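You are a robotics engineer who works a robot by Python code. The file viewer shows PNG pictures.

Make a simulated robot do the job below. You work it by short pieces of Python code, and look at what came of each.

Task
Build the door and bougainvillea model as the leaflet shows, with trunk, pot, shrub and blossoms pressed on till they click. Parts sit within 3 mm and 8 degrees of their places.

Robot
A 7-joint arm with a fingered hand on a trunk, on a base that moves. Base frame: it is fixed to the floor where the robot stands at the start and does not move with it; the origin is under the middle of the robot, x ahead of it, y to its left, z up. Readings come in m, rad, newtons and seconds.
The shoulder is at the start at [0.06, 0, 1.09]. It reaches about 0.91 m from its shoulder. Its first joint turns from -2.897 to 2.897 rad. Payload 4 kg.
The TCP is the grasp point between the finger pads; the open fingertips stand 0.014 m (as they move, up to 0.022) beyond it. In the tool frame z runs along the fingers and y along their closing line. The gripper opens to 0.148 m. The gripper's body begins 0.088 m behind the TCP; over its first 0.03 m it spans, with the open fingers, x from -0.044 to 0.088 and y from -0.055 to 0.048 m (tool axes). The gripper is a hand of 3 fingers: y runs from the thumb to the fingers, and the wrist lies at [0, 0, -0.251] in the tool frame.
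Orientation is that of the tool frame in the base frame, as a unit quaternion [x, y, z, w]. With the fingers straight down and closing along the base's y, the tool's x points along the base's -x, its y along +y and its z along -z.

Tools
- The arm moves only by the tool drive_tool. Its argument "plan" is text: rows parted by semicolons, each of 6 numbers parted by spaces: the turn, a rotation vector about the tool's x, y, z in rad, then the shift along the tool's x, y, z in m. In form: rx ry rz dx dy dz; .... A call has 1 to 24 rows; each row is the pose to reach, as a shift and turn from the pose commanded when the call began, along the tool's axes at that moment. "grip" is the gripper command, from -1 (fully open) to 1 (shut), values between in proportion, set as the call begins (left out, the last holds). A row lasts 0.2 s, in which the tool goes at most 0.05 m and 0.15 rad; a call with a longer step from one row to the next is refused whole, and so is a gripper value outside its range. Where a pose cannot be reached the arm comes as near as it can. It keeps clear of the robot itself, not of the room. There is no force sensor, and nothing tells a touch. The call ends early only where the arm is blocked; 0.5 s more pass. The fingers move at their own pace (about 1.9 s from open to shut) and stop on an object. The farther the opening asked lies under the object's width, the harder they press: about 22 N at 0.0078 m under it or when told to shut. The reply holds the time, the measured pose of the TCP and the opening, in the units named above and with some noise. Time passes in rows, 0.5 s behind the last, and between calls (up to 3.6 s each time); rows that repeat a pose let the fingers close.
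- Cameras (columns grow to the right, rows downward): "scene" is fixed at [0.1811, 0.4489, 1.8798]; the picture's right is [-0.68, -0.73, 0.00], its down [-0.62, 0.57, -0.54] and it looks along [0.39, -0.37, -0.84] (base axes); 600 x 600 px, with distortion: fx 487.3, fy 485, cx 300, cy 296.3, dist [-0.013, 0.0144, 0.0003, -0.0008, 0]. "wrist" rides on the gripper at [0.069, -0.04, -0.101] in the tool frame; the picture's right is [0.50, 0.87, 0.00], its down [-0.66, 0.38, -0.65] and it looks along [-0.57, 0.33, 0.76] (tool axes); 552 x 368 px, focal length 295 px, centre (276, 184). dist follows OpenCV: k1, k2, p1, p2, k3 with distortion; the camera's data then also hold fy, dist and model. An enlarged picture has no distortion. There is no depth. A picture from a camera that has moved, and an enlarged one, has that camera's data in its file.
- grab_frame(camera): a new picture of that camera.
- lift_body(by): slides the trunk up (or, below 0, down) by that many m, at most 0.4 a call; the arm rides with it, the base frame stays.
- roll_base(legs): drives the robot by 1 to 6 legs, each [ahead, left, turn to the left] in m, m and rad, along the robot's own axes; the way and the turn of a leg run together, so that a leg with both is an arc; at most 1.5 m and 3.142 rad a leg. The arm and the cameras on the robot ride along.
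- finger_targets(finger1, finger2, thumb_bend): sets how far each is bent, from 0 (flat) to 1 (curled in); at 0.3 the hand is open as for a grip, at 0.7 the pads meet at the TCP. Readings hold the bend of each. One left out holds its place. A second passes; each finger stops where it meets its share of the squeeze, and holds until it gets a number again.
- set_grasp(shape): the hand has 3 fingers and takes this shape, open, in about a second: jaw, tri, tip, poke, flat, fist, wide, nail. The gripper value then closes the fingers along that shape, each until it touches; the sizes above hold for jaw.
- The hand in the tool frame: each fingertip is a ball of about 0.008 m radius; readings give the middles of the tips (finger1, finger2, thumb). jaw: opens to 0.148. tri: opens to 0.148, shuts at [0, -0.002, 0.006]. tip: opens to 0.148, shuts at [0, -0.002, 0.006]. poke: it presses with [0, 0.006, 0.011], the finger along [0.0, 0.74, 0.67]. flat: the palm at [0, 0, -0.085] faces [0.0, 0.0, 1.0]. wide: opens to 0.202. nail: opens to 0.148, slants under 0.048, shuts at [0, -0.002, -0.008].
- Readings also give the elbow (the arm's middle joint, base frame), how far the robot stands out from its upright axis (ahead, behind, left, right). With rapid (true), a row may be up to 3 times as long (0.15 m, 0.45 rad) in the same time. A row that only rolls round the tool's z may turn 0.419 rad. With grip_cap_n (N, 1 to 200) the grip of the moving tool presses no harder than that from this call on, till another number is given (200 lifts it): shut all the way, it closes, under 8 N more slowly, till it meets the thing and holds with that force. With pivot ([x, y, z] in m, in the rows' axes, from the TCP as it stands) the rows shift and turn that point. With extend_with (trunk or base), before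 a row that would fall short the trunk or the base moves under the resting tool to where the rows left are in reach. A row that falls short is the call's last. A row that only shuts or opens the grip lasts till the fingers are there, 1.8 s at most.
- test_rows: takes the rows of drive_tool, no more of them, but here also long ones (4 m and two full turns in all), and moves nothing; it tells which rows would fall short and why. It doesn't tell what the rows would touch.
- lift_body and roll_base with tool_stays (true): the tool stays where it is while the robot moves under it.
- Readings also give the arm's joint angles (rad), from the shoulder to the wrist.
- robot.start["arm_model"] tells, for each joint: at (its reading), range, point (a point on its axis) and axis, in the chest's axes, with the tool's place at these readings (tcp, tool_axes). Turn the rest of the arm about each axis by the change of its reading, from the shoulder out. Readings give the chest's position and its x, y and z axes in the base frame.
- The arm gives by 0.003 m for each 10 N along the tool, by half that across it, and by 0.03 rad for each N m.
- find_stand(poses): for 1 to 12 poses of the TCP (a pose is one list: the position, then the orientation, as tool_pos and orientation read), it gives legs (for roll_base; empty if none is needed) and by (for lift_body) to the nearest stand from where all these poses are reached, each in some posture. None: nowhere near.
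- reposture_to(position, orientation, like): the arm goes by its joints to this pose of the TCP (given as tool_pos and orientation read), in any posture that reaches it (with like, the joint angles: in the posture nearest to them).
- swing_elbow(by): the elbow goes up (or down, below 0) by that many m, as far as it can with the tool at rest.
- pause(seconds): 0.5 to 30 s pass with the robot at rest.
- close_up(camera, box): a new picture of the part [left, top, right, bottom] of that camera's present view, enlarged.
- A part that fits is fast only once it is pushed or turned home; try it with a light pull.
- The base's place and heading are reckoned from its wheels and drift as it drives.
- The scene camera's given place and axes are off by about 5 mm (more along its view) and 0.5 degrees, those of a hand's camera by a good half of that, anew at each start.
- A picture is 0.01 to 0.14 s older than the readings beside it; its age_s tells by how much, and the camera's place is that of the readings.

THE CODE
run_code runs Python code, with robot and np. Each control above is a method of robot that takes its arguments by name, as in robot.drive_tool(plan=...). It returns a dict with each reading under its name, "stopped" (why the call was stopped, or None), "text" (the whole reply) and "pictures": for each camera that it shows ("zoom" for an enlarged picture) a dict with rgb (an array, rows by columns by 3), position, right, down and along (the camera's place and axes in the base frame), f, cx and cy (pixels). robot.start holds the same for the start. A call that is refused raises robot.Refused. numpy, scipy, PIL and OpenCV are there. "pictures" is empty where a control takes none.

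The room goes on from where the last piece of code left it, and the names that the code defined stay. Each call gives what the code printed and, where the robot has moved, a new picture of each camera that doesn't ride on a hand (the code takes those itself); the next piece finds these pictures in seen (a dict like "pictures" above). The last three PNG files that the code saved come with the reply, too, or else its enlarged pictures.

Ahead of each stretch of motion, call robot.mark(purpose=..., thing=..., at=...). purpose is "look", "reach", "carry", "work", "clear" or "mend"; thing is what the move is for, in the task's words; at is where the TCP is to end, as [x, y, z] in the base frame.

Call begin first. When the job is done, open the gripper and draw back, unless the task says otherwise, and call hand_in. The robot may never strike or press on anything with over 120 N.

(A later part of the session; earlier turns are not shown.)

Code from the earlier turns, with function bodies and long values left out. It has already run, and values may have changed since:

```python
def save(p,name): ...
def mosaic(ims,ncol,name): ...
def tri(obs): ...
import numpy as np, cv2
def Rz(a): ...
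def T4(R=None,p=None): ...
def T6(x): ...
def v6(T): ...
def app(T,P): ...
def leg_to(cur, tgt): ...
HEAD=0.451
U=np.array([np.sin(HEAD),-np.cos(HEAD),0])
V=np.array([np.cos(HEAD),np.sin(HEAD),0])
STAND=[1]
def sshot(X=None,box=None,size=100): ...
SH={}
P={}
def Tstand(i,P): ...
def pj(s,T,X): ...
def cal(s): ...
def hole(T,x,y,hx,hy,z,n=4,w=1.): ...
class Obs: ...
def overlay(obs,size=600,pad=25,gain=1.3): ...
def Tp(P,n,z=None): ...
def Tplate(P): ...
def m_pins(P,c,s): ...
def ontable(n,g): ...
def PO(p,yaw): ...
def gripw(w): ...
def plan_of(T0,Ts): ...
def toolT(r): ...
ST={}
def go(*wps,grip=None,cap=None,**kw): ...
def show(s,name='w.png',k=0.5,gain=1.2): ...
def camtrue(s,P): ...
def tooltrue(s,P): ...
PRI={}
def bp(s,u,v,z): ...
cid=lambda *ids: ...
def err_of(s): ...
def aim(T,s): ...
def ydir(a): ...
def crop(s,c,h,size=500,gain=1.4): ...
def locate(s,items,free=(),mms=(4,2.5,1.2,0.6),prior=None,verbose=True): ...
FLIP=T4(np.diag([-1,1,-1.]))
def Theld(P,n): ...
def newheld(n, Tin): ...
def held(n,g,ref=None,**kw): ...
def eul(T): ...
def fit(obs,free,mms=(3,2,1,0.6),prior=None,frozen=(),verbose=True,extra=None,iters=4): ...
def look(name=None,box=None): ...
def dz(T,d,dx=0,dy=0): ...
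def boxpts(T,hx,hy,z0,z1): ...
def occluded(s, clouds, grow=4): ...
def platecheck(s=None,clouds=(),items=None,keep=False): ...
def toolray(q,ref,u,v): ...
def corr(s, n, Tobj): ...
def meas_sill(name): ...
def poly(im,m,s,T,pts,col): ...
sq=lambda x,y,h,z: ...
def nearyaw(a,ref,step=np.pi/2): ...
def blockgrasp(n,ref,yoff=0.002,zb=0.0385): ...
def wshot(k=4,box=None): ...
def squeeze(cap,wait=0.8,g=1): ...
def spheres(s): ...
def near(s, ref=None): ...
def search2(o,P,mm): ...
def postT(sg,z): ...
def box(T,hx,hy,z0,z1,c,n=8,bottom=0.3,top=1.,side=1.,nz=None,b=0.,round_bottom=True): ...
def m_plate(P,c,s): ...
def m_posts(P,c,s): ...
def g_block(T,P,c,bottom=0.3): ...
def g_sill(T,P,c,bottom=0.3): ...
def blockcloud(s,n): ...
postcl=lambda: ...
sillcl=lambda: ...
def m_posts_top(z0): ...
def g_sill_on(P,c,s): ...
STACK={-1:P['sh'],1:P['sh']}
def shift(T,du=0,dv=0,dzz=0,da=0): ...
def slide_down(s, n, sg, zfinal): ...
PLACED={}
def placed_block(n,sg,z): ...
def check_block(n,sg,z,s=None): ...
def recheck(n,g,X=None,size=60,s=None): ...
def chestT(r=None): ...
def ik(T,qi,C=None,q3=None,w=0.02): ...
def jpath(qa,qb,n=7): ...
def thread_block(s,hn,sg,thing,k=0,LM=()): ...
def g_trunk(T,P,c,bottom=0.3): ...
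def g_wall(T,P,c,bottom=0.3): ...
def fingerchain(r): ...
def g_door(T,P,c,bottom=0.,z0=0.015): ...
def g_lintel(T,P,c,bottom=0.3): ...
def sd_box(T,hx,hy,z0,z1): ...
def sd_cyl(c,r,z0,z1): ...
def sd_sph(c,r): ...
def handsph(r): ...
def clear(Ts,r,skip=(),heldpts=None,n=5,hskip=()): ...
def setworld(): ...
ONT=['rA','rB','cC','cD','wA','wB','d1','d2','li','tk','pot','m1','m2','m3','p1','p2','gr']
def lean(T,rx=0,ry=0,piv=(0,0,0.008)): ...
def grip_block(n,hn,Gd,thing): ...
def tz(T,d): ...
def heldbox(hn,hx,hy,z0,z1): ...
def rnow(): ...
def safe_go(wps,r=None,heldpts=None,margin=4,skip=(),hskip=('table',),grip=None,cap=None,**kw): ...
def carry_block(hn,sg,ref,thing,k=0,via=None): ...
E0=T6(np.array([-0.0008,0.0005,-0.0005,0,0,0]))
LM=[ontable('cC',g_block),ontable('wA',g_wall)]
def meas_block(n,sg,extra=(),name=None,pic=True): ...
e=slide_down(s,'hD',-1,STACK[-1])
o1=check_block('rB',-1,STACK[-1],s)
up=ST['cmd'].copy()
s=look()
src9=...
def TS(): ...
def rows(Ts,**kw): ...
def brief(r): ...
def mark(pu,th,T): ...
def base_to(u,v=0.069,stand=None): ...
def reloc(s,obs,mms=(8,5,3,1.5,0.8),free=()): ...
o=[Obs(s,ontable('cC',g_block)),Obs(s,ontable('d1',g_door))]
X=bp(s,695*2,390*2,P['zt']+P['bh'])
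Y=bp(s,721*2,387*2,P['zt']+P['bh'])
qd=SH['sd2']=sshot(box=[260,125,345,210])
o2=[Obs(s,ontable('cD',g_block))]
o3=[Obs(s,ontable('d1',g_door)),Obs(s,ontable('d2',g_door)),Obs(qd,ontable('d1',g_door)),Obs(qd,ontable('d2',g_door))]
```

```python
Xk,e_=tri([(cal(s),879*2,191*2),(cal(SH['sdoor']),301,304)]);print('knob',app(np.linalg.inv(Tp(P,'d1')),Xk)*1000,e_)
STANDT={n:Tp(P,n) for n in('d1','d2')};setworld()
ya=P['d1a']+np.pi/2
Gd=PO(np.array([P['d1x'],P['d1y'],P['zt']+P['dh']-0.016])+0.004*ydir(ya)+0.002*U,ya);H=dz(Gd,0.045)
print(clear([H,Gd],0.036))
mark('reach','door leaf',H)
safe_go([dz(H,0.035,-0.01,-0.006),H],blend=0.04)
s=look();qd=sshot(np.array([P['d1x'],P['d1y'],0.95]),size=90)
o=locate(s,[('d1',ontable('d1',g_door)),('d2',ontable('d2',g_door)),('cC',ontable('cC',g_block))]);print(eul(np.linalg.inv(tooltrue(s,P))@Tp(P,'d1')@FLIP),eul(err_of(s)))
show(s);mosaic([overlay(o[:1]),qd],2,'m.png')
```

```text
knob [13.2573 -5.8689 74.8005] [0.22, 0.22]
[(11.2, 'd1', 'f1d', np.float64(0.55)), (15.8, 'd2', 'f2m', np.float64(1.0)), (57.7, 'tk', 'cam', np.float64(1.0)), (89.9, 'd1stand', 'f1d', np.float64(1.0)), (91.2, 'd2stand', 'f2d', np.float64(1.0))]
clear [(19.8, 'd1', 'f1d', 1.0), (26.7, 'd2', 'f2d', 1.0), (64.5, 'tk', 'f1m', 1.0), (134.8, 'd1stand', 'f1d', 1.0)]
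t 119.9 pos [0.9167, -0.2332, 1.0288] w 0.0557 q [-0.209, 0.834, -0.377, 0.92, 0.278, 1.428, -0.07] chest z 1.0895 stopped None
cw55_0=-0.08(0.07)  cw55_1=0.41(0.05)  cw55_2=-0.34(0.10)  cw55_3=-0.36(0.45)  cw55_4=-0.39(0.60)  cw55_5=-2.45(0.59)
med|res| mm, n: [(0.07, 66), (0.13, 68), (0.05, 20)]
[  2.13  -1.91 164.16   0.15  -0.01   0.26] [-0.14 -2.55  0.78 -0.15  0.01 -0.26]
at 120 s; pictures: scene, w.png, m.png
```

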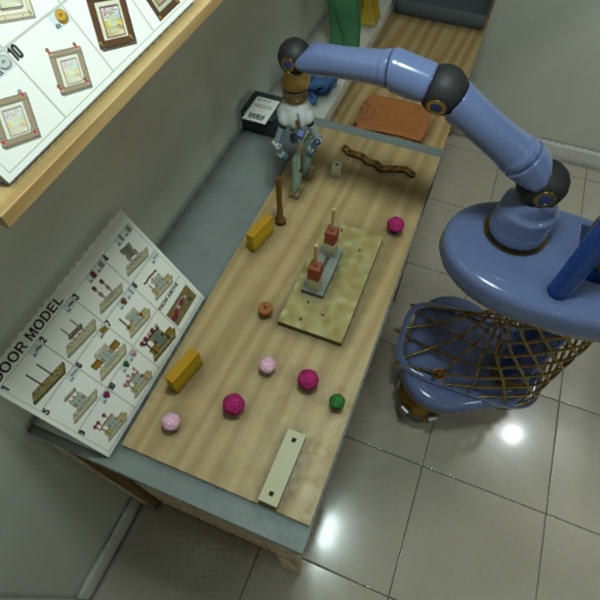

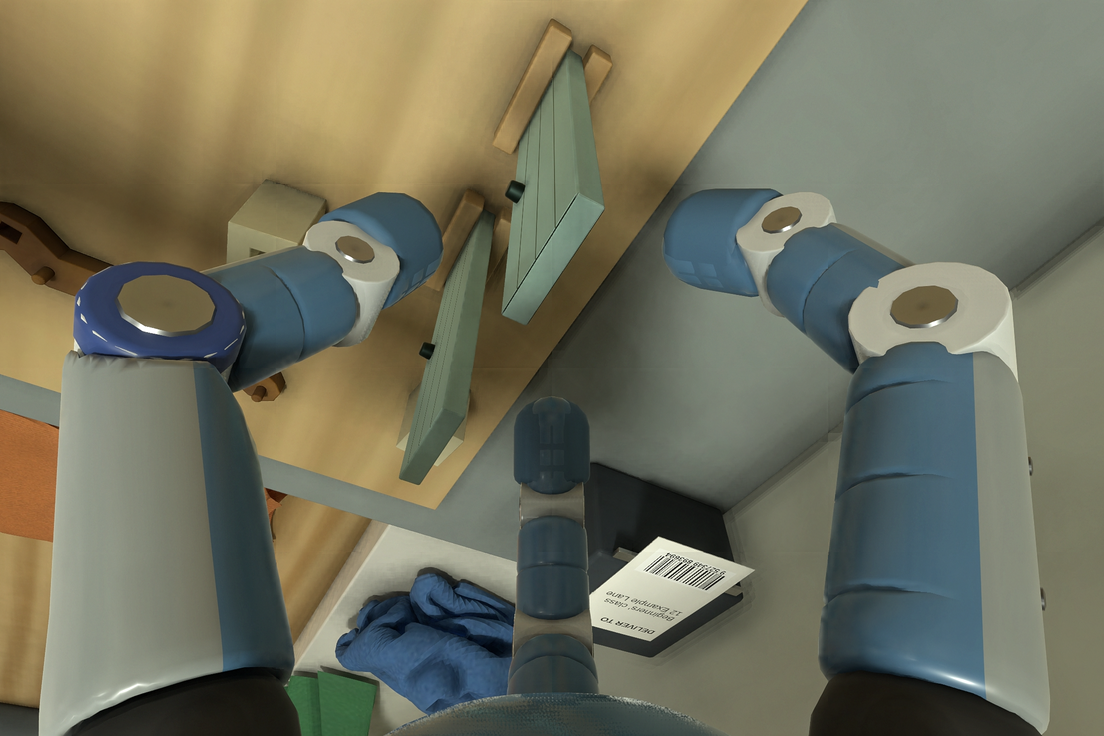

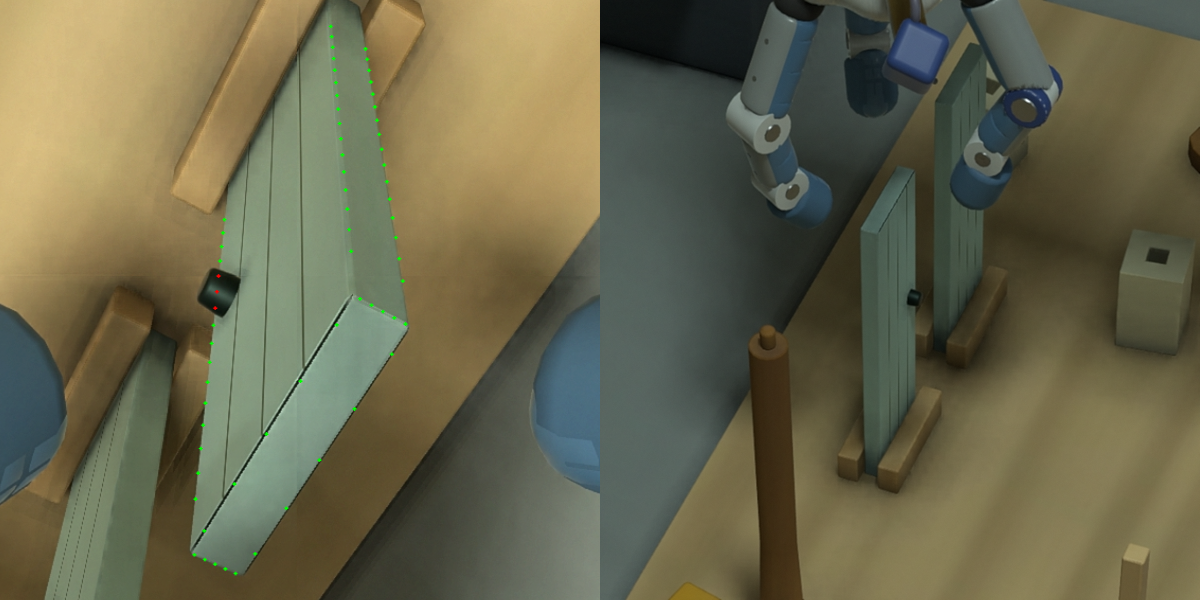

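```python
G=aim(Gd,s);mark('reach','door leaf',G);go(G,acc=0.012,end=0.005)
squeeze(7,1.0)
s=look();hp=newheld('hd1',np.linalg.inv(Gd)@Tp(P,'d1'))
o=[Obs(near(s),held('hd1',g_door))];fit(o,hp,mms=(4,2,1,0.6));print('in hand',eul(Theld(P,'hd1')@FLIP))
mosaic([overlay(o,pad=80),sshot(np.array([P['d1x'],P['d1y'],0.95]),size=80)],2,'m.png')
```

```text
t 121.0 pos [0.9214, -0.2306, 0.985] w 0.0557 q [-0.213, 0.871, -0.365, 0.988, 0.284, 1.325, -0.07] chest z 1.0895 stopped None
t 123.1 pos [0.9215, -0.2305, 0.9854] w 0.0108 q [-0.213, 0.871, -0.365, 0.988, 0.284, 1.325, -0.07] chest z 1.0895 stopped None
124.1 [[0.0068, 0.0061, 0.0041], [-0.0065, 0.0048, 0.0045], [-0.0006, -0.0142, 0.0072]] 0.0097
hd1_0=-0.25(0.18)  hd1_1=0.05(0.09)  hd1_2=0.05(0.18)  hd1_3=9.81(1.53)  hd1_4=-9.41(2.34)  hd1_5=5.16(2.87)
med|res| mm, n: [(0.07, 60)]
in hand [  0.65  -5.17 119.95   0.56  -0.54   0.3 ]
at 124 s; pictures: scene, m.png
```

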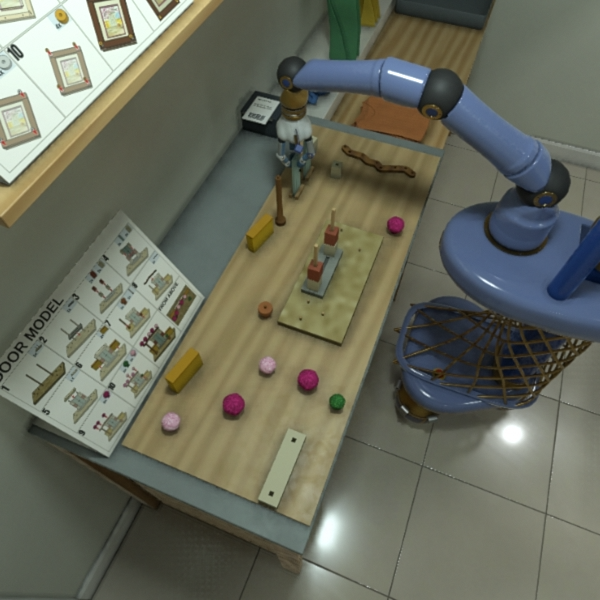

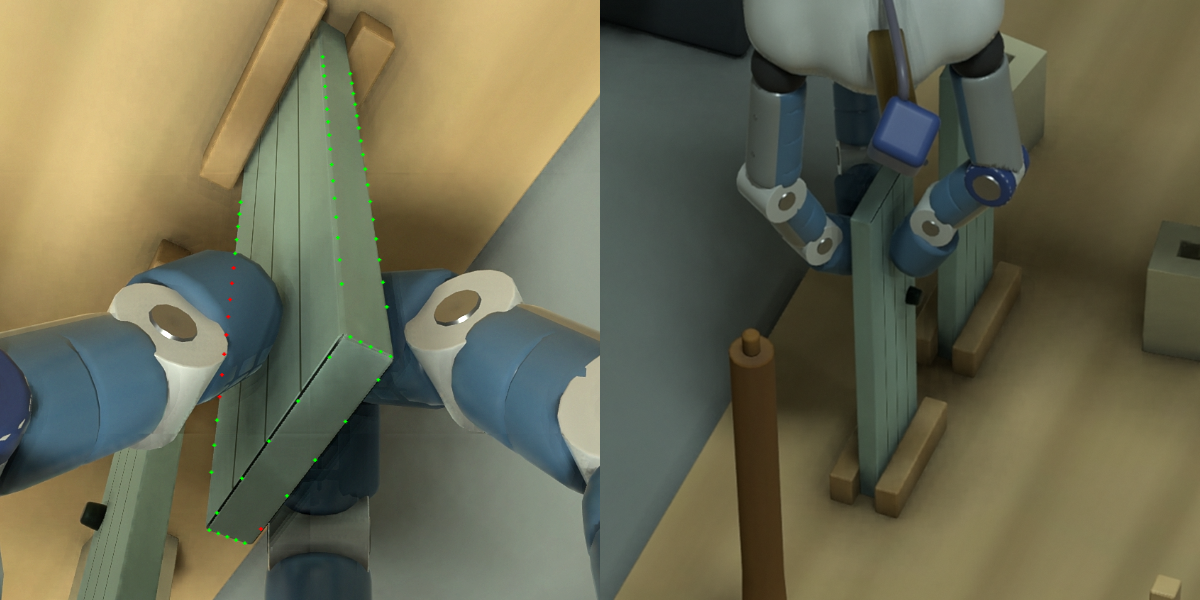

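```python
g_doorh=lambda T,P,c,bottom=1.: g_door(T,P,c,bottom=bottom,z0=0.)
G=ST['cmd'].copy();mark('carry','door leaf',dz(G,0.025))
rows([dz(G,0.003),dz(G,0.009),dz(G,0.017),dz(G,0.025)]);print(ST['r']['fingertips'])
s=look();o=[Obs(near(s),held('hd1',g_door))];fit(o,hp,mms=(6,4,2,1,0.6));print('in hand',eul(Theld(P,'hd1')@FLIP))
o=[Obs(near(s),held('hd1',g_doorh))];fit(o,hp,mms=(1,0.6));print('in hand',eul(Theld(P,'hd1')@FLIP))
q=sshot(np.array([P['d1x'],P['d1y'],0.95]),size=80)
mosaic([overlay(o,pad=80),q],2,'m.png')
```

```text
t 125.4 pos [0.922, -0.2313, 1.0109] w 0.0097 q [-0.206, 0.855, -0.367, 0.935, 0.278, 1.389, -0.061] chest z 1.0895 stopped None
[[0.0072, 0.0053, 0.0036], [-0.0059, 0.0053, 0.0039], [0.0004, -0.0148, 0.0053]]
hd1_0=1.39(0.19)  hd1_1=-2.02(0.10)  hd1_2=-1.70(0.20)  hd1_3=-71.50(1.32)  hd1_4=-0.00(2.72)  hd1_5=-23.25(2.84)
med|res| mm, n: [(0.06, 60)]
in hand [  3.4    2.47 118.22  -4.1   -0.    -1.33]
hd1_0=1.25(0.12)  hd1_1=-1.93(0.07)  hd1_2=-1.57(0.15)  hd1_3=-72.72(0.64)  hd1_4=-2.30(1.03)  hd1_5=-22.50(1.66)
med|res| mm, n: [(0.06, 66)]
in hand [  2.98   2.71 118.36  -4.17  -0.13  -1.29]
at 125 s; pictures: scene, m.png
```

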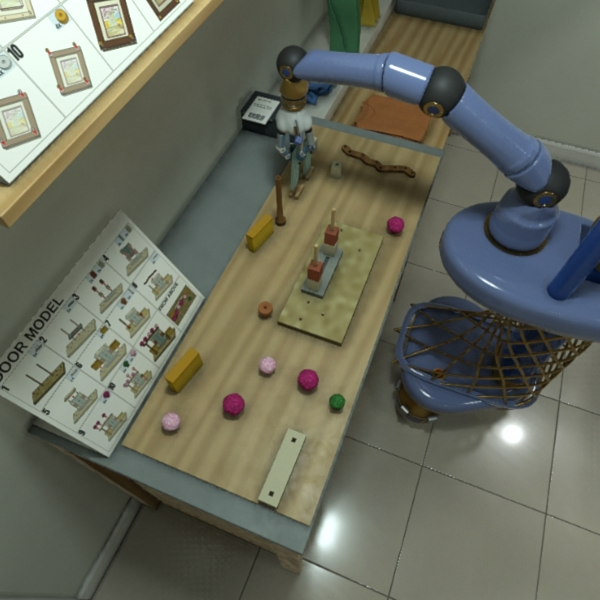

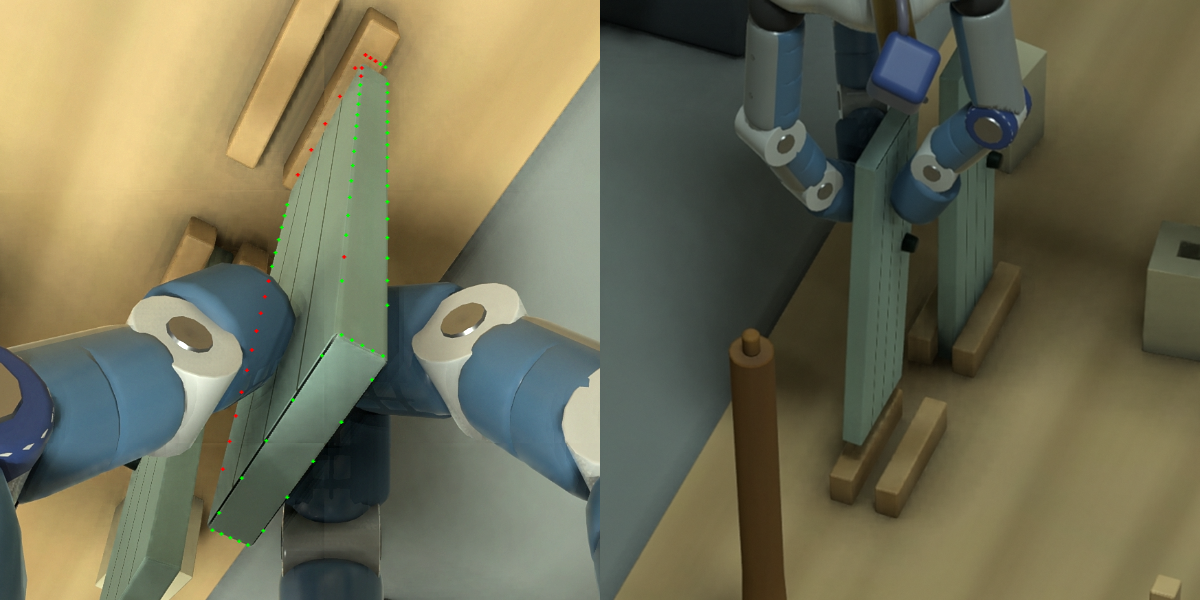

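```python
Tw=tooltrue(s,P)@Theld(P,'hd1');Xb=app(Tw,np.array([-0.01,0,0.005]))
ims=[]
for sh,h in((s,110),(q,90)):
    im,m=crop(sh,pj(sh,camtrue(sh,P),Xb),h,700,1.5)
    for z,col in((0,(255,0,0)),(0.004,(255,255,0))): poly(im,m,sh,Tw,[[a*P['dhx'],b*P['dhy'],z] for a,b in[(1,1),(1,-1),(-1,-1),(-1,1)]],col)
    ims.append(im)
mosaic(ims,2,'m.png')
```

```text
at 125 s; pictures: m.png
```

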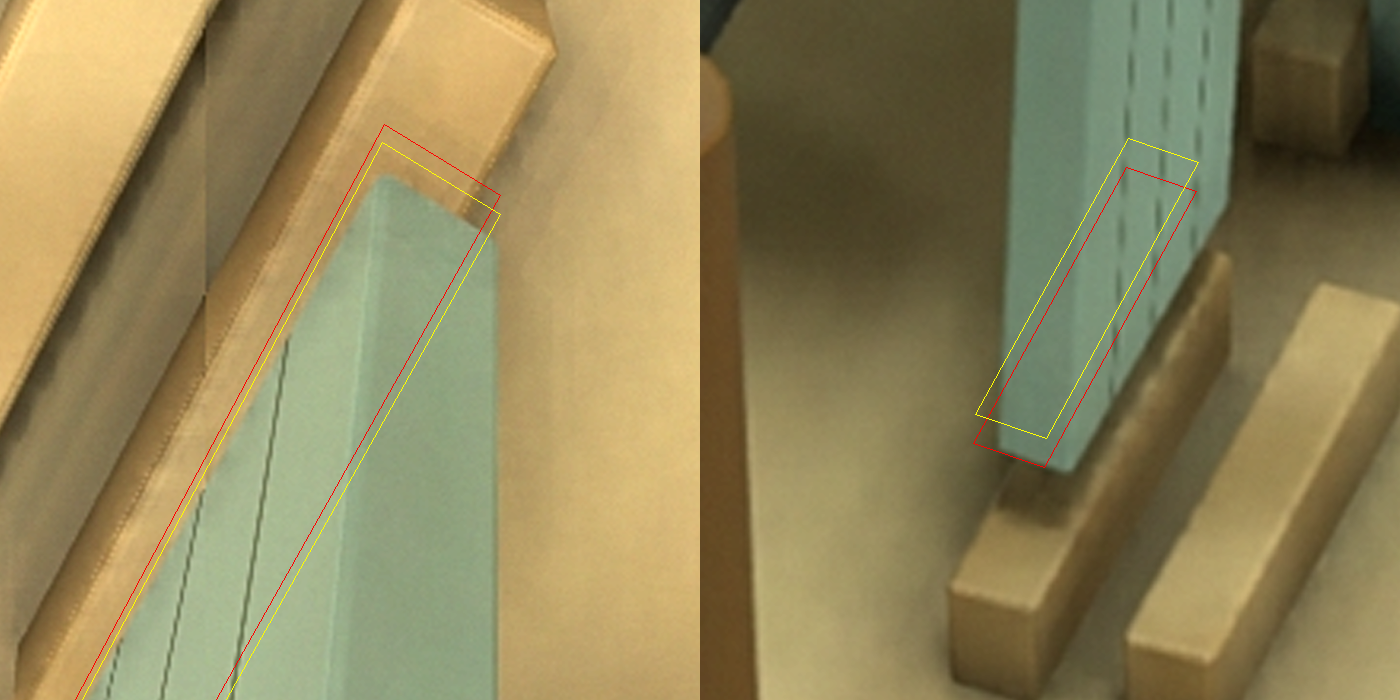

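```python
def g_doorh(T,P,c,bottom=1.):
    return box(T,P['dhx'],P['dhy'],0,P['dh'],c,bottom=bottom,n=10,nz=16,b=0.0004,top=0.5)
fit([Obs(s,ontable('d2',g_door)),Obs(s,ontable('cC',g_block))],cid(s['id']),mms=(2,1,0.6),prior=PRI)
o=[Obs(near(s),held('hd1',g_doorh)),Obs(near(q,s),held('hd1',g_doorh,ref=s))]
fit(o,hp,mms=(5,4,3,2,1,0.6));print('in hand',eul(Theld(P,'hd1')@FLIP))
fit(o+[Obs(s,ontable('d2',g_door)),Obs(s,ontable('cC',g_block))],hp+cid(s['id']),mms=(0.8,0.5),prior=PRI);print('in hand',eul(Theld(P,'hd1')@FLIP))
mosaic([overlay(o[:1],size=800),overlay(o[1:],size=800)],2,'m.png')
```

```text
cw57_0=0.14(0.20)  cw57_1=-1.05(0.14)  cw57_2=0.34(0.14)  cw57_3=0.70(0.66)  cw57_4=-0.21(1.04)  cw57_5=-3.88(1.20)
med|res| mm, n: [(0.09, 35), (0.1, 72)]
hd1_0=-0.25(0.09)  hd1_1=-1.16(0.06)  hd1_2=0.38(0.12)  hd1_3=-57.77(0.52)  hd1_4=-9.86(0.59)  hd1_5=14.50(1.59)
med|res| mm, n: [(0.21, 94), (0.14, 79)]
in hand [  0.57   1.74 120.37  -3.31  -0.57   0.83]
hd1_0=-0.23(0.10)  hd1_1=-1.21(0.06)  hd1_2=0.38(0.15)  hd1_3=-57.04(0.56)  hd1_4=-10.26(0.60)  hd1_5=10.65(1.64)  cw57_0=0.30(0.16)  cw57_1=-0.90(0.09)  cw57_2=0.39(0.12)  cw57_3=0.63(0.56)  cw57_4=-1.71(0.74)  cw57_5=-2.48(0.72)
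med|res| mm, n: [(0.16, 89), (0.09, 79), (0.11, 36), (0.09, 72)]
in hand [  0.54   1.6  120.37  -3.27  -0.59   0.61]
at 125 s; pictures: m.png
```

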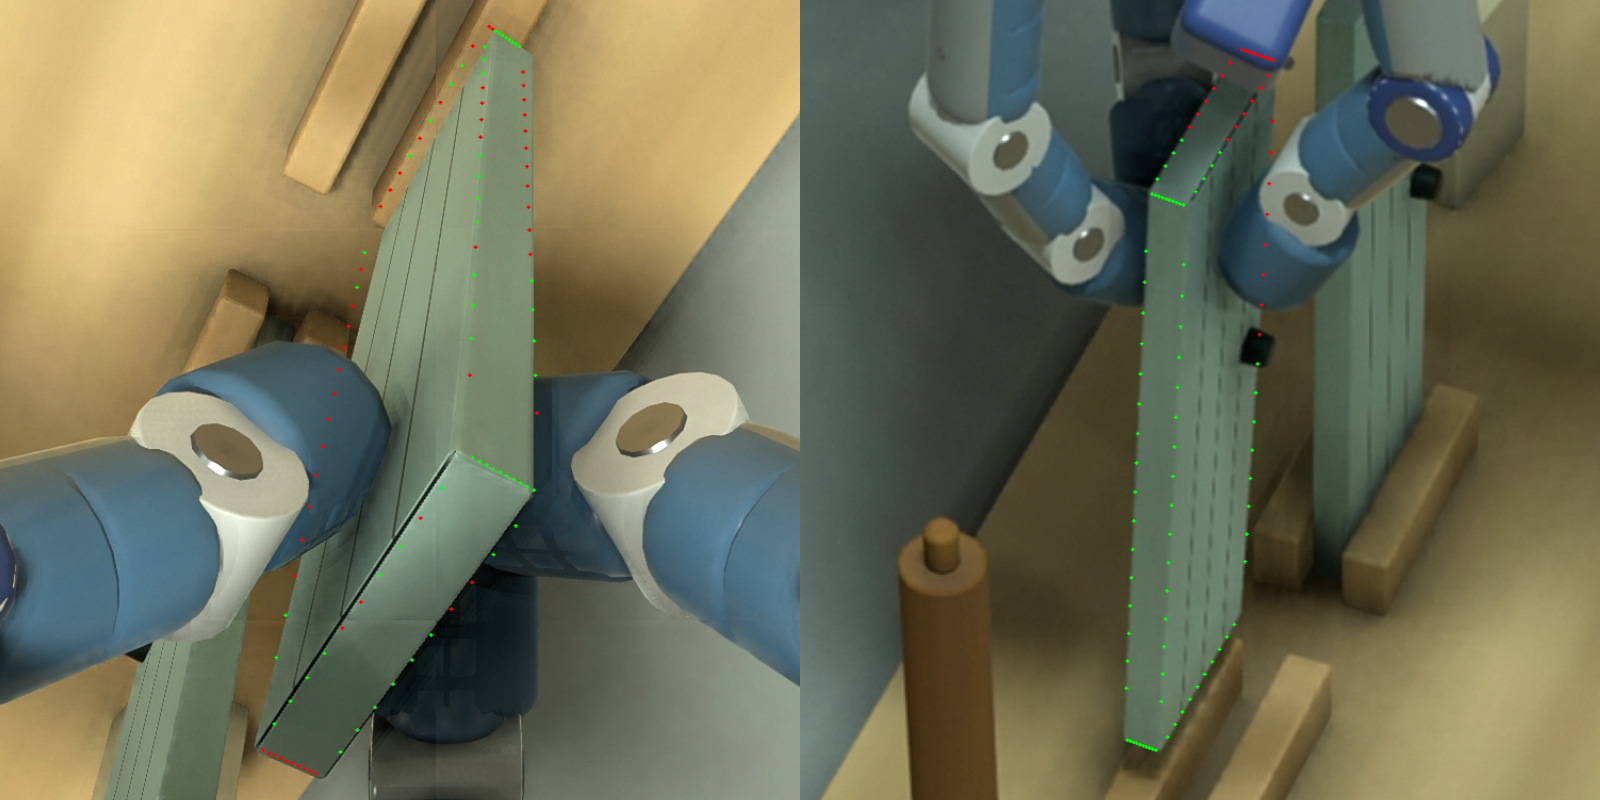

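```python
print(s['age_s'],q['age_s'])
def meas_door_free(hn,lm):
    hp=['%s_%d'%(hn,k) for k in range(6)]
    s=look();Tw=tooltrue(s,P)@Theld(P,hn);q=sshot(app(Tw,np.array([0,0,0.07])),size=80)
    ol=[Obs(s,f) for f in lm];fit(ol,cid(s['id']),mms=(3,2,1,0.6),prior=PRI,verbose=False)
    o=[Obs(near(s),held(hn,g_doorh)),Obs(near(q,s),held(hn,g_doorh,ref=s))]
    fit(o[:1],hp,mms=(7,5,3,2,1),verbose=False);print('wrist',eul(Theld(P,hn)@FLIP))
    fit(o,hp,mms=(2,1,0.6));print('in hand',eul(Theld(P,hn)@FLIP),s['age_s'],q['age_s'])
    mosaic([overlay(o[:1],size=700),overlay(o[1:],size=700)],2,'m.png');return s
r=robot.pause(seconds=0.8);ST['r']=r;print(r['fingertips'])
s=meas_door_free('hd1',[ontable('d2',g_door),ontable('cC',g_block)])
```

```text
0.026 0.097
[[0.0072, 0.0053, 0.0036], [-0.0059, 0.0053, 0.0039], [0.0, -0.0143, 0.006]]
wrist [  1.82   3.7  119.01  -4.27  -0.1   -0.01]
hd1_0=-0.18(0.09)  hd1_1=-1.06(0.05)  hd1_2=-0.64(0.10)  hd1_3=-74.95(0.39)  hd1_4=-0.41(0.59)  hd1_5=4.42(1.28)
med|res| mm, n: [(0.05, 100), (0.19, 79)]
in hand [  1.77   3.89 119.27  -4.29  -0.02   0.25] 0.023 0.094
at 126 s; pictures: scene, m.png
```

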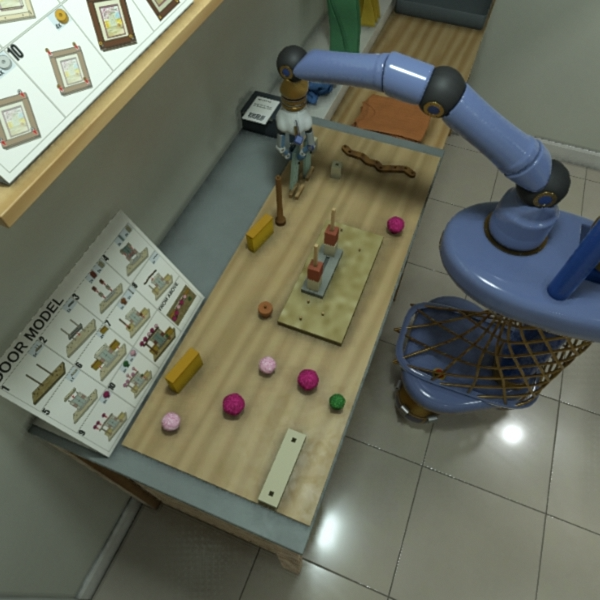

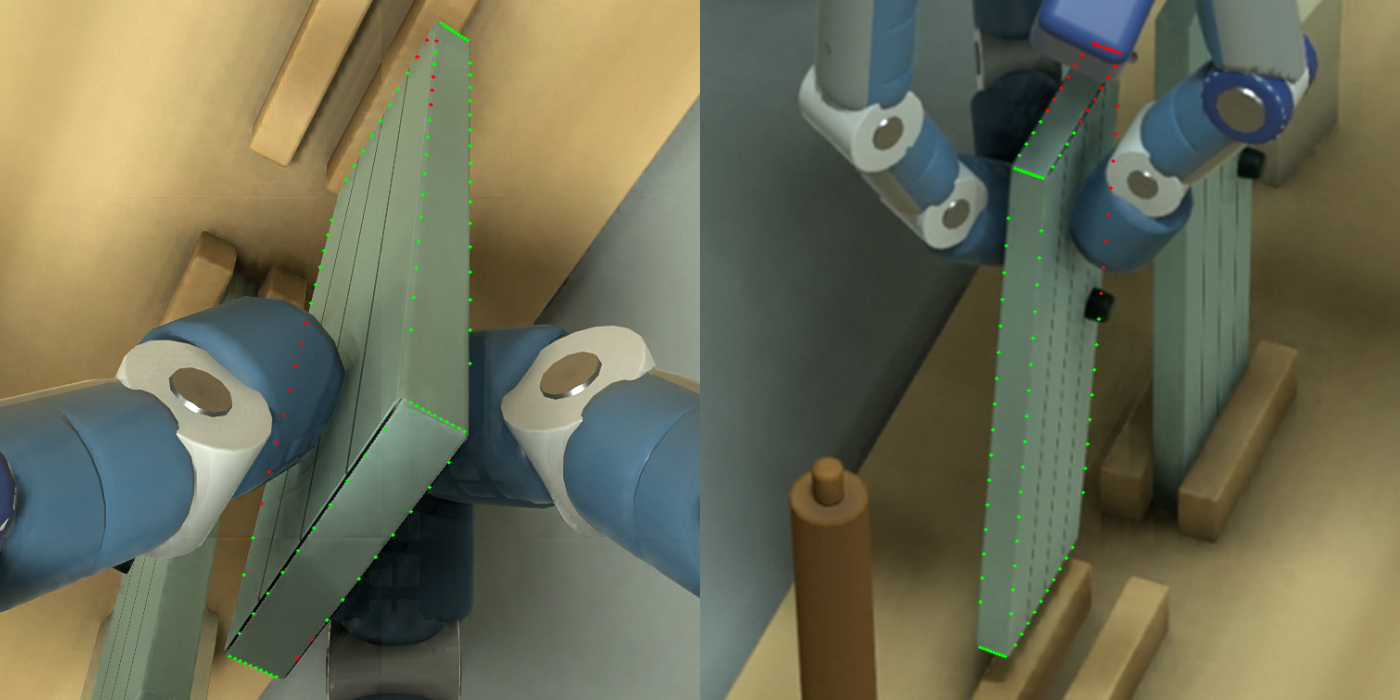

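```python
ONT.remove('d1');setworld()
def Tsill(P): return Tplate(P)@T4(Rz(P['ssa']),[P['ssx'],P['ssy'],P['ssz']+P['sh']])
def slotT(u,z,v=0.,k=0): return Tsill(P)@T4(Rz(k*np.pi),[u,v,z])
def for_obj(hn,T,E=None): return T@np.linalg.inv(Theld(P,hn))@(np.eye(4) if E is None else np.linalg.inv(E))
c=for_obj('hd1',slotT(-0.0195,0.006));b=for_obj('hd1',slotT(-0.015,0.018,0.006));a=for_obj('hd1',slotT(0.0,0.025,0.07))
a0=dz(ST['cmd'],0.025,*(-0.03*V-0.02*U)[:2]);a1=for_obj('hd1',slotT(0.13,0.03,0.085))
mark('carry','door leaf',c)
safe_go([a0,a1,a,b,c],heldpts=heldbox('hd1',0.02,0.0037,0,0.136),blend=0.04,acc=0.01,vmax=0.035,end=0.004,margin=3)
r=robot.pause(seconds=0.5);ST['r']=r;print(r['fingertips'])
s=look();show(s);q=sshot(slotT(0,0.06)[:3,3],size=90);save(q,'a.png')
```

```text
clear [(2.1, 'stackL', 'held', 1.0), (6.0, 'sill', 'held', 1.0), (6.2, 'postL', 'f1m', 1.0), (14.2, 'd1stand', 'held', 0.0)]
Traceback (most recent call last):
  File "code88", line 8, in <module>
    safe_go([a0,a1,a,b,c],heldpts=heldbox('hd1',0.02,0.0037,0,0.136),blend=0.04,acc=0.01,vmax=0.035,end=0.004,margin=3)
    ~~~~~~~^^^^^^^^^^^^^^^^^^^^^^^^^^^^^^^^^^^^^^^^^^^^^^^^^^^^^^^^^^^^^^^^^^^^^^^^^^^^^^^^^^^^^^^^^^^^^^^^^^^^^^^^^^^^
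  File "code75", line 7, in safe_go
    if cl[0][0]<margin: raise RuntimeError('too close')
                        ^^^^^^^^^^^^^^^^^^^^^^^^^^^^^^^
RuntimeError: too close
at 126 s; pictures: none, as the robot has not moved
```

```python
c=for_obj('hd1',slotT(-0.016,0.007));b=for_obj('hd1',slotT(-0.013,0.018,0.006))
mark('carry','door leaf',c)
safe_go([a0,a1,a,b,c],heldpts=heldbox('hd1',0.02,0.0037,0,0.136),blend=0.04,acc=0.01,vmax=0.035,end=0.004,margin=3)
r=robot.pause(seconds=0.5);ST['r']=r;print(r['fingertips'])
s=look();show(s);q=sshot(slotT(0,0.06)[:3,3],size=90);save(q,'a.png')
```

```text
clear [(5.6, 'stackL', 'held', 1.0), (7.0, 'sill', 'held', 1.0), (8.2, 'postL', 'f1m', 1.0), (14.2, 'd1stand', 'held', 0.0)]
t 129.5 pos [0.6521, -0.0648, 1.0271] w 0.0101 q [-0.78, 0.607, -0.325, 1.318, 0.23, 1.311, 0.445] chest z 1.0897 stopped None
[[0.0072, 0.0053, 0.0036], [-0.0059, 0.0053, 0.0039], [0.0, -0.0143, 0.006]]
at 130 s; pictures: scene, w.png, a.png
```

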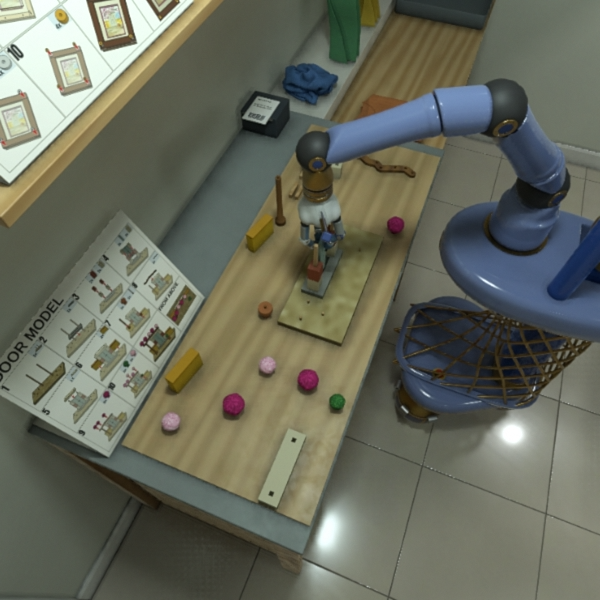

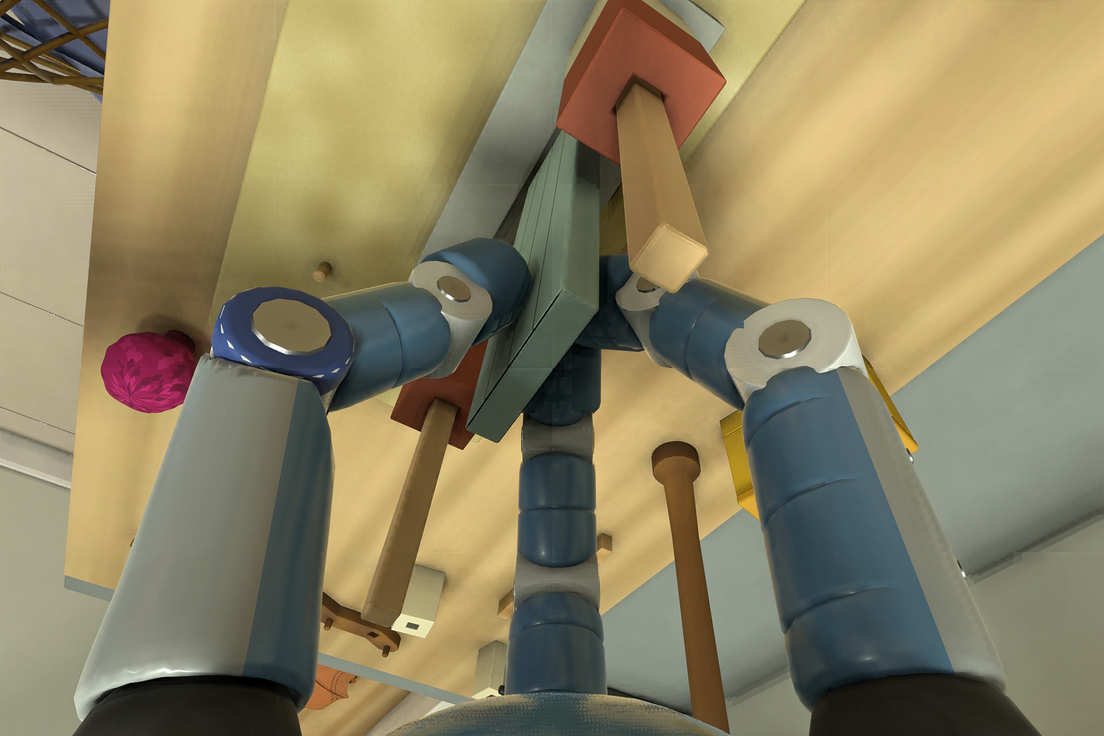

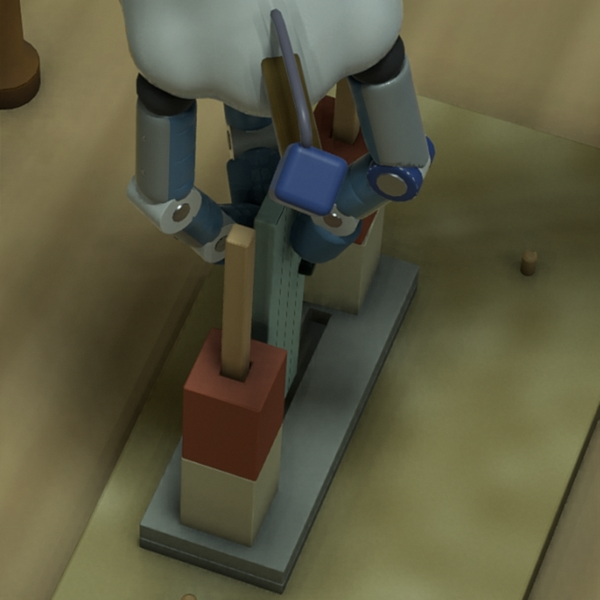

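```python
src10=r'''
def raybox(c,X,T,hx,hy,z0,z1,grow=0.0008):
    Ti=np.linalg.inv(T);o=app(Ti,c);D=app(Ti,X)-o;L=np.linalg.norm(D,axis=1);D=D/L[:,None];D[np.abs(D)<1e-9]=1e-9
    lo=np.array([-hx,-hy,z0])-grow;hi=np.array([hx,hy,z1])+grow;t0=(lo-o)/D;t1=(hi-o)/D
    a=np.minimum(t0,t1).max(1);b=np.maximum(t0,t1).min(1);return (a<b)&(b>0)&(a<L-0.003)
def search3(o,P,mm):
    search2(o,P,mm)
    if 'boxes' in o.s:
        T,X,t,v,w,e=o.pts(P)
        for B in o.s['boxes'](): o.ok&=~raybox(T[:3,3],X,*B)
Obs.search=search3
def vis(s,ref,exclude=(),more=None):
    t=near(s,ref)
    if s['cam']=='wrist': m=np.zeros((736,1104),np.uint8);m[688:]=1;t['mask']=m
    def boxes():
        B=solids()
        if more: B.update(more())
        return [v for k,v in B.items() if k not in exclude]
    t['boxes']=boxes;return t
SOL={}
def solids():
    B={'sill':(Tsill(P),0.075,0.028,-P['sh'],-0.001),'plate':(Tplate(P)@T4(None,[0,P['plo'],0]),0.169,0.079,-0.021,-0.001)}
    for sg,nm in((-1,'L'),(1,'R')): B['post'+nm]=(postT(sg,0),0.004,0.004,STACK[sg],P['ph'])
    for n,(T,f) in PLACED.items(): B[n]=(T(P),P['bw'],P['bw'],0.001,P['bh']-0.001)
    for k,f in SOL.items(): B[k]=f()
    return B
def stats(obs): return [(round(float(np.median(np.abs(x.res(P)/x.ppm[x.ok]))),2),int(x.ok.sum())) for x in obs if x.ok.any()]
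'''
exec(src10)
def g_sill_on(P,c,s):
    T=Tsill(P)@T4(None,[0,0,-P['sh']]);return box(T,P['shx'],P['shy'],0,P['sh'],c,n=24,side=0,bottom=0.1,b=P['bvs'])+hole(T,0,0,P['slx'],P['sly'],P['sh'],n=24)
m_sill=g_sill_on
def meas_door(hn,lm,s=None,k=0,sill=True):
    hp=['%s_%d'%(hn,i) for i in range(6)];s=s or look();q=sshot(slotT(0,0.06)[:3,3],size=80)
    more=lambda:{'held':(tooltrue(s,P)@Theld(P,hn),P['dhx'],P['dhy'],0,P['dh'])}
    ol=[Obs(vis(s,s,('postL','postR'),more),m_posts_top((STACK[-1],STACK[1]))),Obs(vis(s,s,('plate',),more),m_plate),Obs(vis(s,s,(),more),m_pins)]+[Obs(vis(s,s,(),more),f) for f in lm]
    oh=Obs(vis(s,s),held(hn,g_doorh));oq=Obs(vis(q,s),held(hn,g_doorh,ref=s))
    os_=[Obs(vis(s,s,('sill',),more),m_sill),Obs(vis(q,s,('sill',),more),m_sill)]
    fit(ol,cid(s['id']),mms=(4,2.5,1.5,0.8),prior=PRI,verbose=False)
    fit([oh],hp,mms=(3,2,1),verbose=False);a=eul(np.linalg.inv(slotT(0,0,k=k))@tooltrue(s,P)@Theld(P,hn))
    pr=dict(PRI);pr.update(ssx=(0,0.0004),ssy=(0,0.0004),ssa=(0,0.004))
    fit(ol+[oh,oq]+os_,hp+cid(s['id'])+['ssx','ssy','ssa'],mms=(1.2,0.7,0.5),prior=pr,verbose=False)
    s['off']=np.linalg.inv(slotT(0,0))@tooltrue(s,P)@Theld(P,hn)@T4(Rz(-k*np.pi))
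    print('wrist',a,'both',eul(s['off']),'\n  in hand',eul(Theld(P,hn)@FLIP),'err',eul(err_of(s)),'sill',np.array([P['ssx'],P['ssy'],P['ssa']])*1000,stats(ol+[oh,oq]+os_))
    mosaic([overlay([oh,os_[0],ol[0]],size=800),overlay([oq,os_[1]],size=800)],2,'m.png');return s
LM=[ontable('cC',g_block),ontable('tk',g_trunk)]
s=meas_door('hd1',LM,s)
```

```text
wrist [-14.     0.43   6.05   0.56  -0.85   0.22] both [-13.85   0.59   6.13   0.6   -0.82   0.25] 
  in hand [  0.44   4.67 118.81  -4.88  -0.91   0.21] err [-0.66 -0.26  1.29 -0.01  0.05 -0.21] sill [-0.5336 -0.5702 -0.7726] [(0.04, 114), (0.18, 17), (0.24, 8), (0.09, 53), (0.07, 40), (0.02, 72), (0.1, 17), (0.05, 71), (0.03, 122)]
at 130 s; pictures: m.png
```

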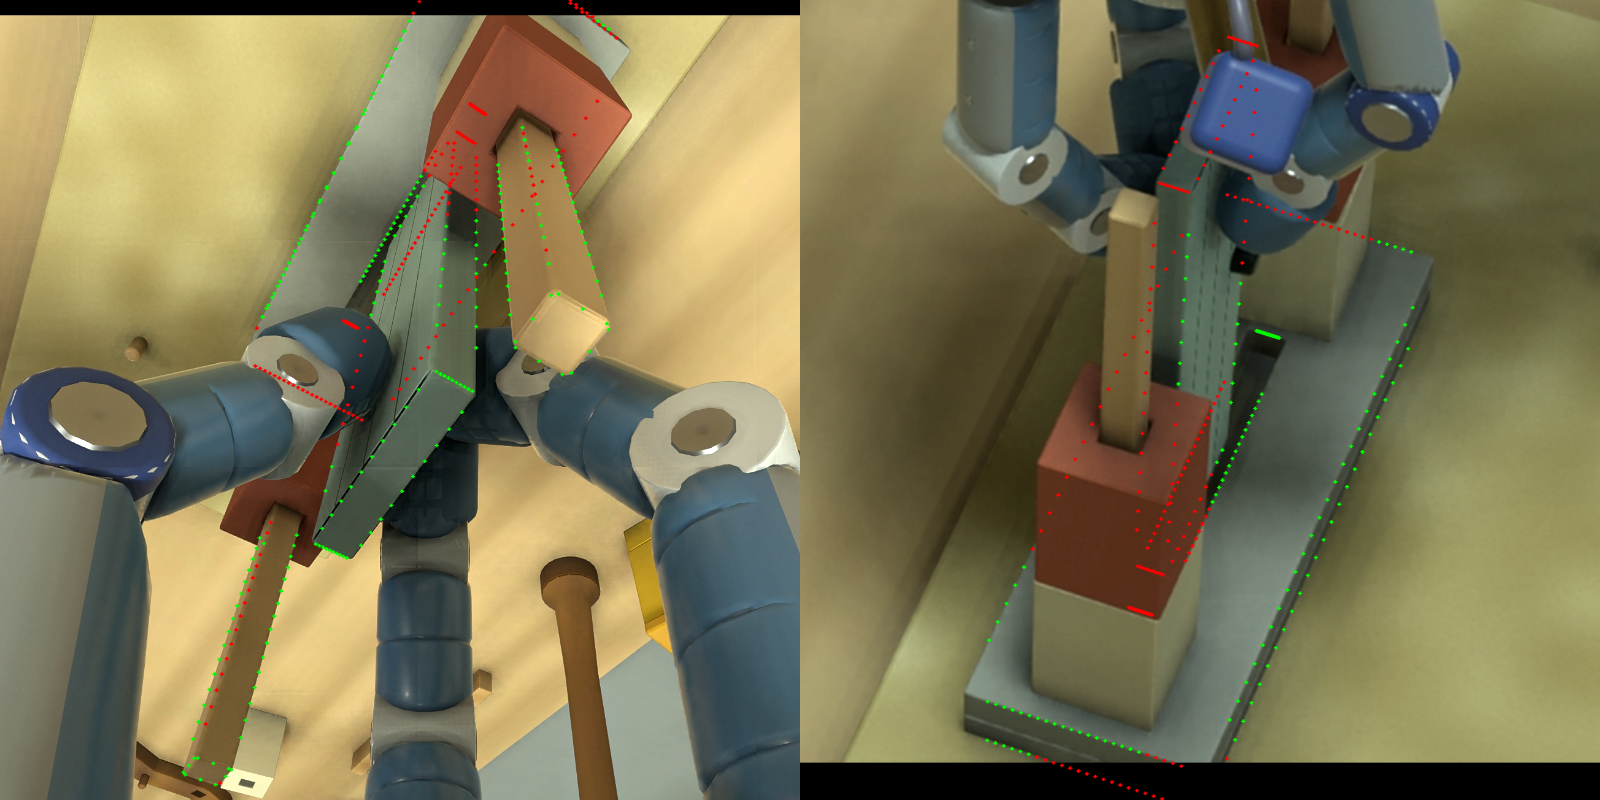

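```python
c=corr(s,'hd1',slotT(-0.0175,0.0015))
mark('work','door leaf',dz(c,-0.009))
a=ST['cmd'];rows([a@T6(v6(np.linalg.inv(a)@c)*t) for t in(0.35,0.75,1,1)])
s=meas_door('hd1',LM)
```

```text
t 130.9 pos [0.6513, -0.0618, 1.0245] w 0.0101 q [-0.775, 0.613, -0.321, 1.321, 0.239, 1.304, 0.442] chest z 1.0897 stopped None
wrist [-16.11  -0.07   2.13   0.37  -0.47   0.25] both [-16.31  -0.01   2.21   0.41  -0.42   0.26] 
  in hand [  0.3    4.74 118.82  -4.91  -0.96   0.22] err [-0.95 -1.18  0.59 -0.38 -0.34 -0.44] sill [-0.507  -0.572  -0.9763] [(0.05, 111), (0.14, 17), (0.17, 4), (0.12, 52), (0.08, 38), (0.02, 69), (0.07, 16), (0.07, 52), (0.04, 122)]
at 131 s; pictures: scene, m.png
```

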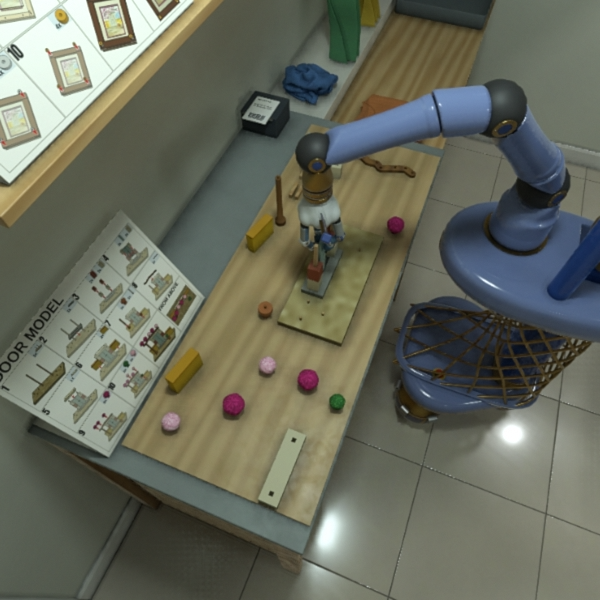

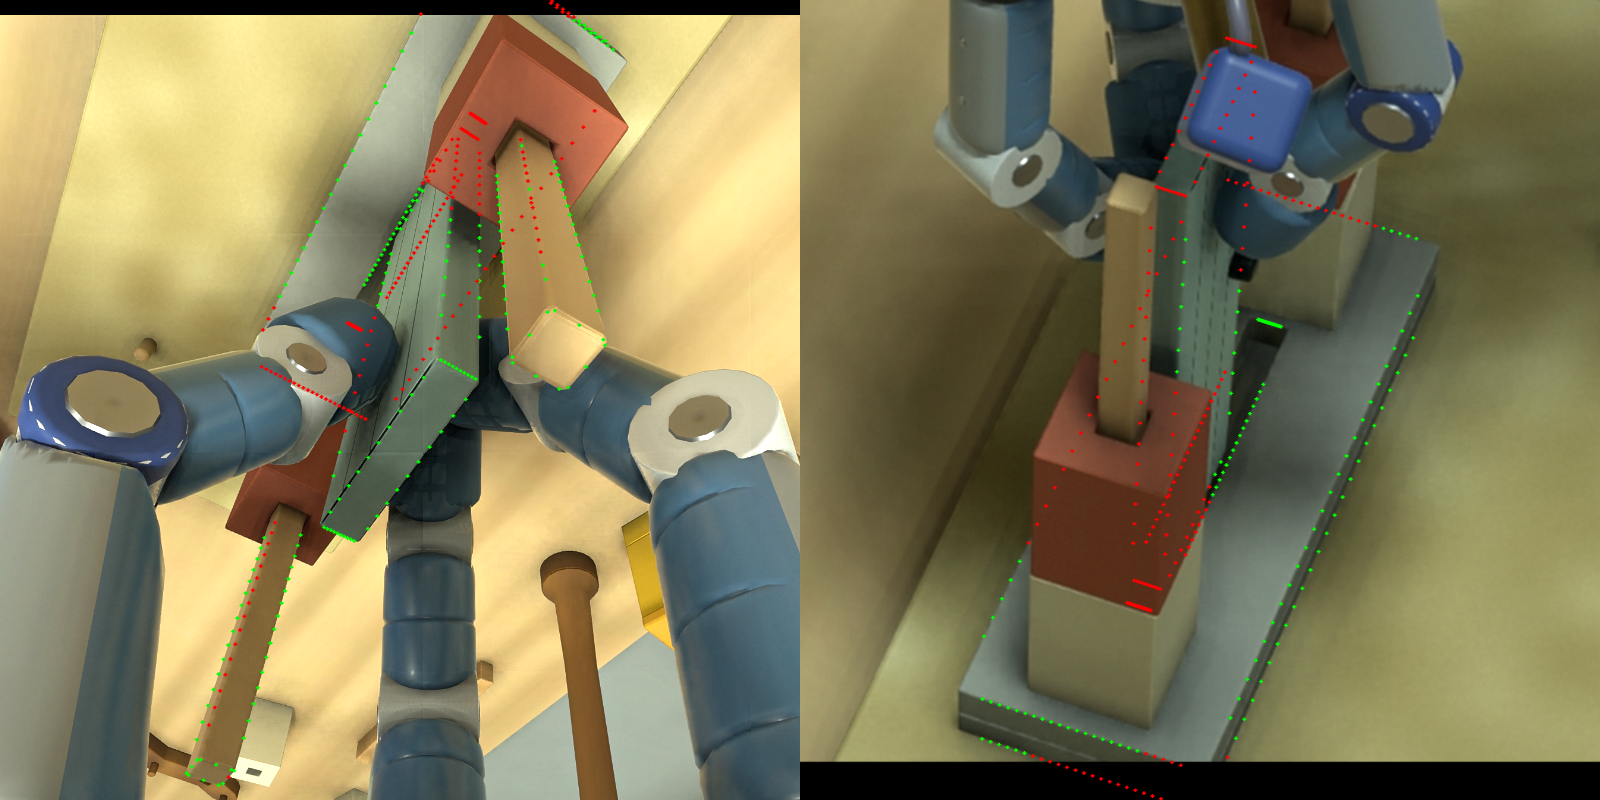

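```python
c=ST['cmd'].copy()
rows([shift(c,-0.0004,0,-0.002),shift(c,-0.0012,0,-0.0045),shift(c,-0.003,0,-0.007),shift(c,-0.0036,0,-0.0075)])
s=meas_door('hd1',LM)
```

```text
t 132.2 pos [0.6499, -0.0588, 1.0156] w 0.0102 q [-0.771, 0.627, -0.314, 1.321, 0.248, 1.29, 0.44] chest z 1.0897 stopped None
wrist [-33.    -4.04   7.1   -0.49   2.43  -0.05] both [-24.83  -1.85   5.49   0.23  -0.02  -0.62] 
  in hand [  4.8    1.65 108.36  -4.94  -0.92   1.11] err [-1.06 -0.37  0.52 -0.18  0.05 -0.48] sill [-0.5826 -0.6006 -1.0552] [(0.05, 106), (0.1, 20), (0.22, 2), (0.15, 55), (0.1, 36), (0.06, 35), (0.18, 17), (0.1, 51), (0.06, 117)]
at 132 s; pictures: scene, m.png
```

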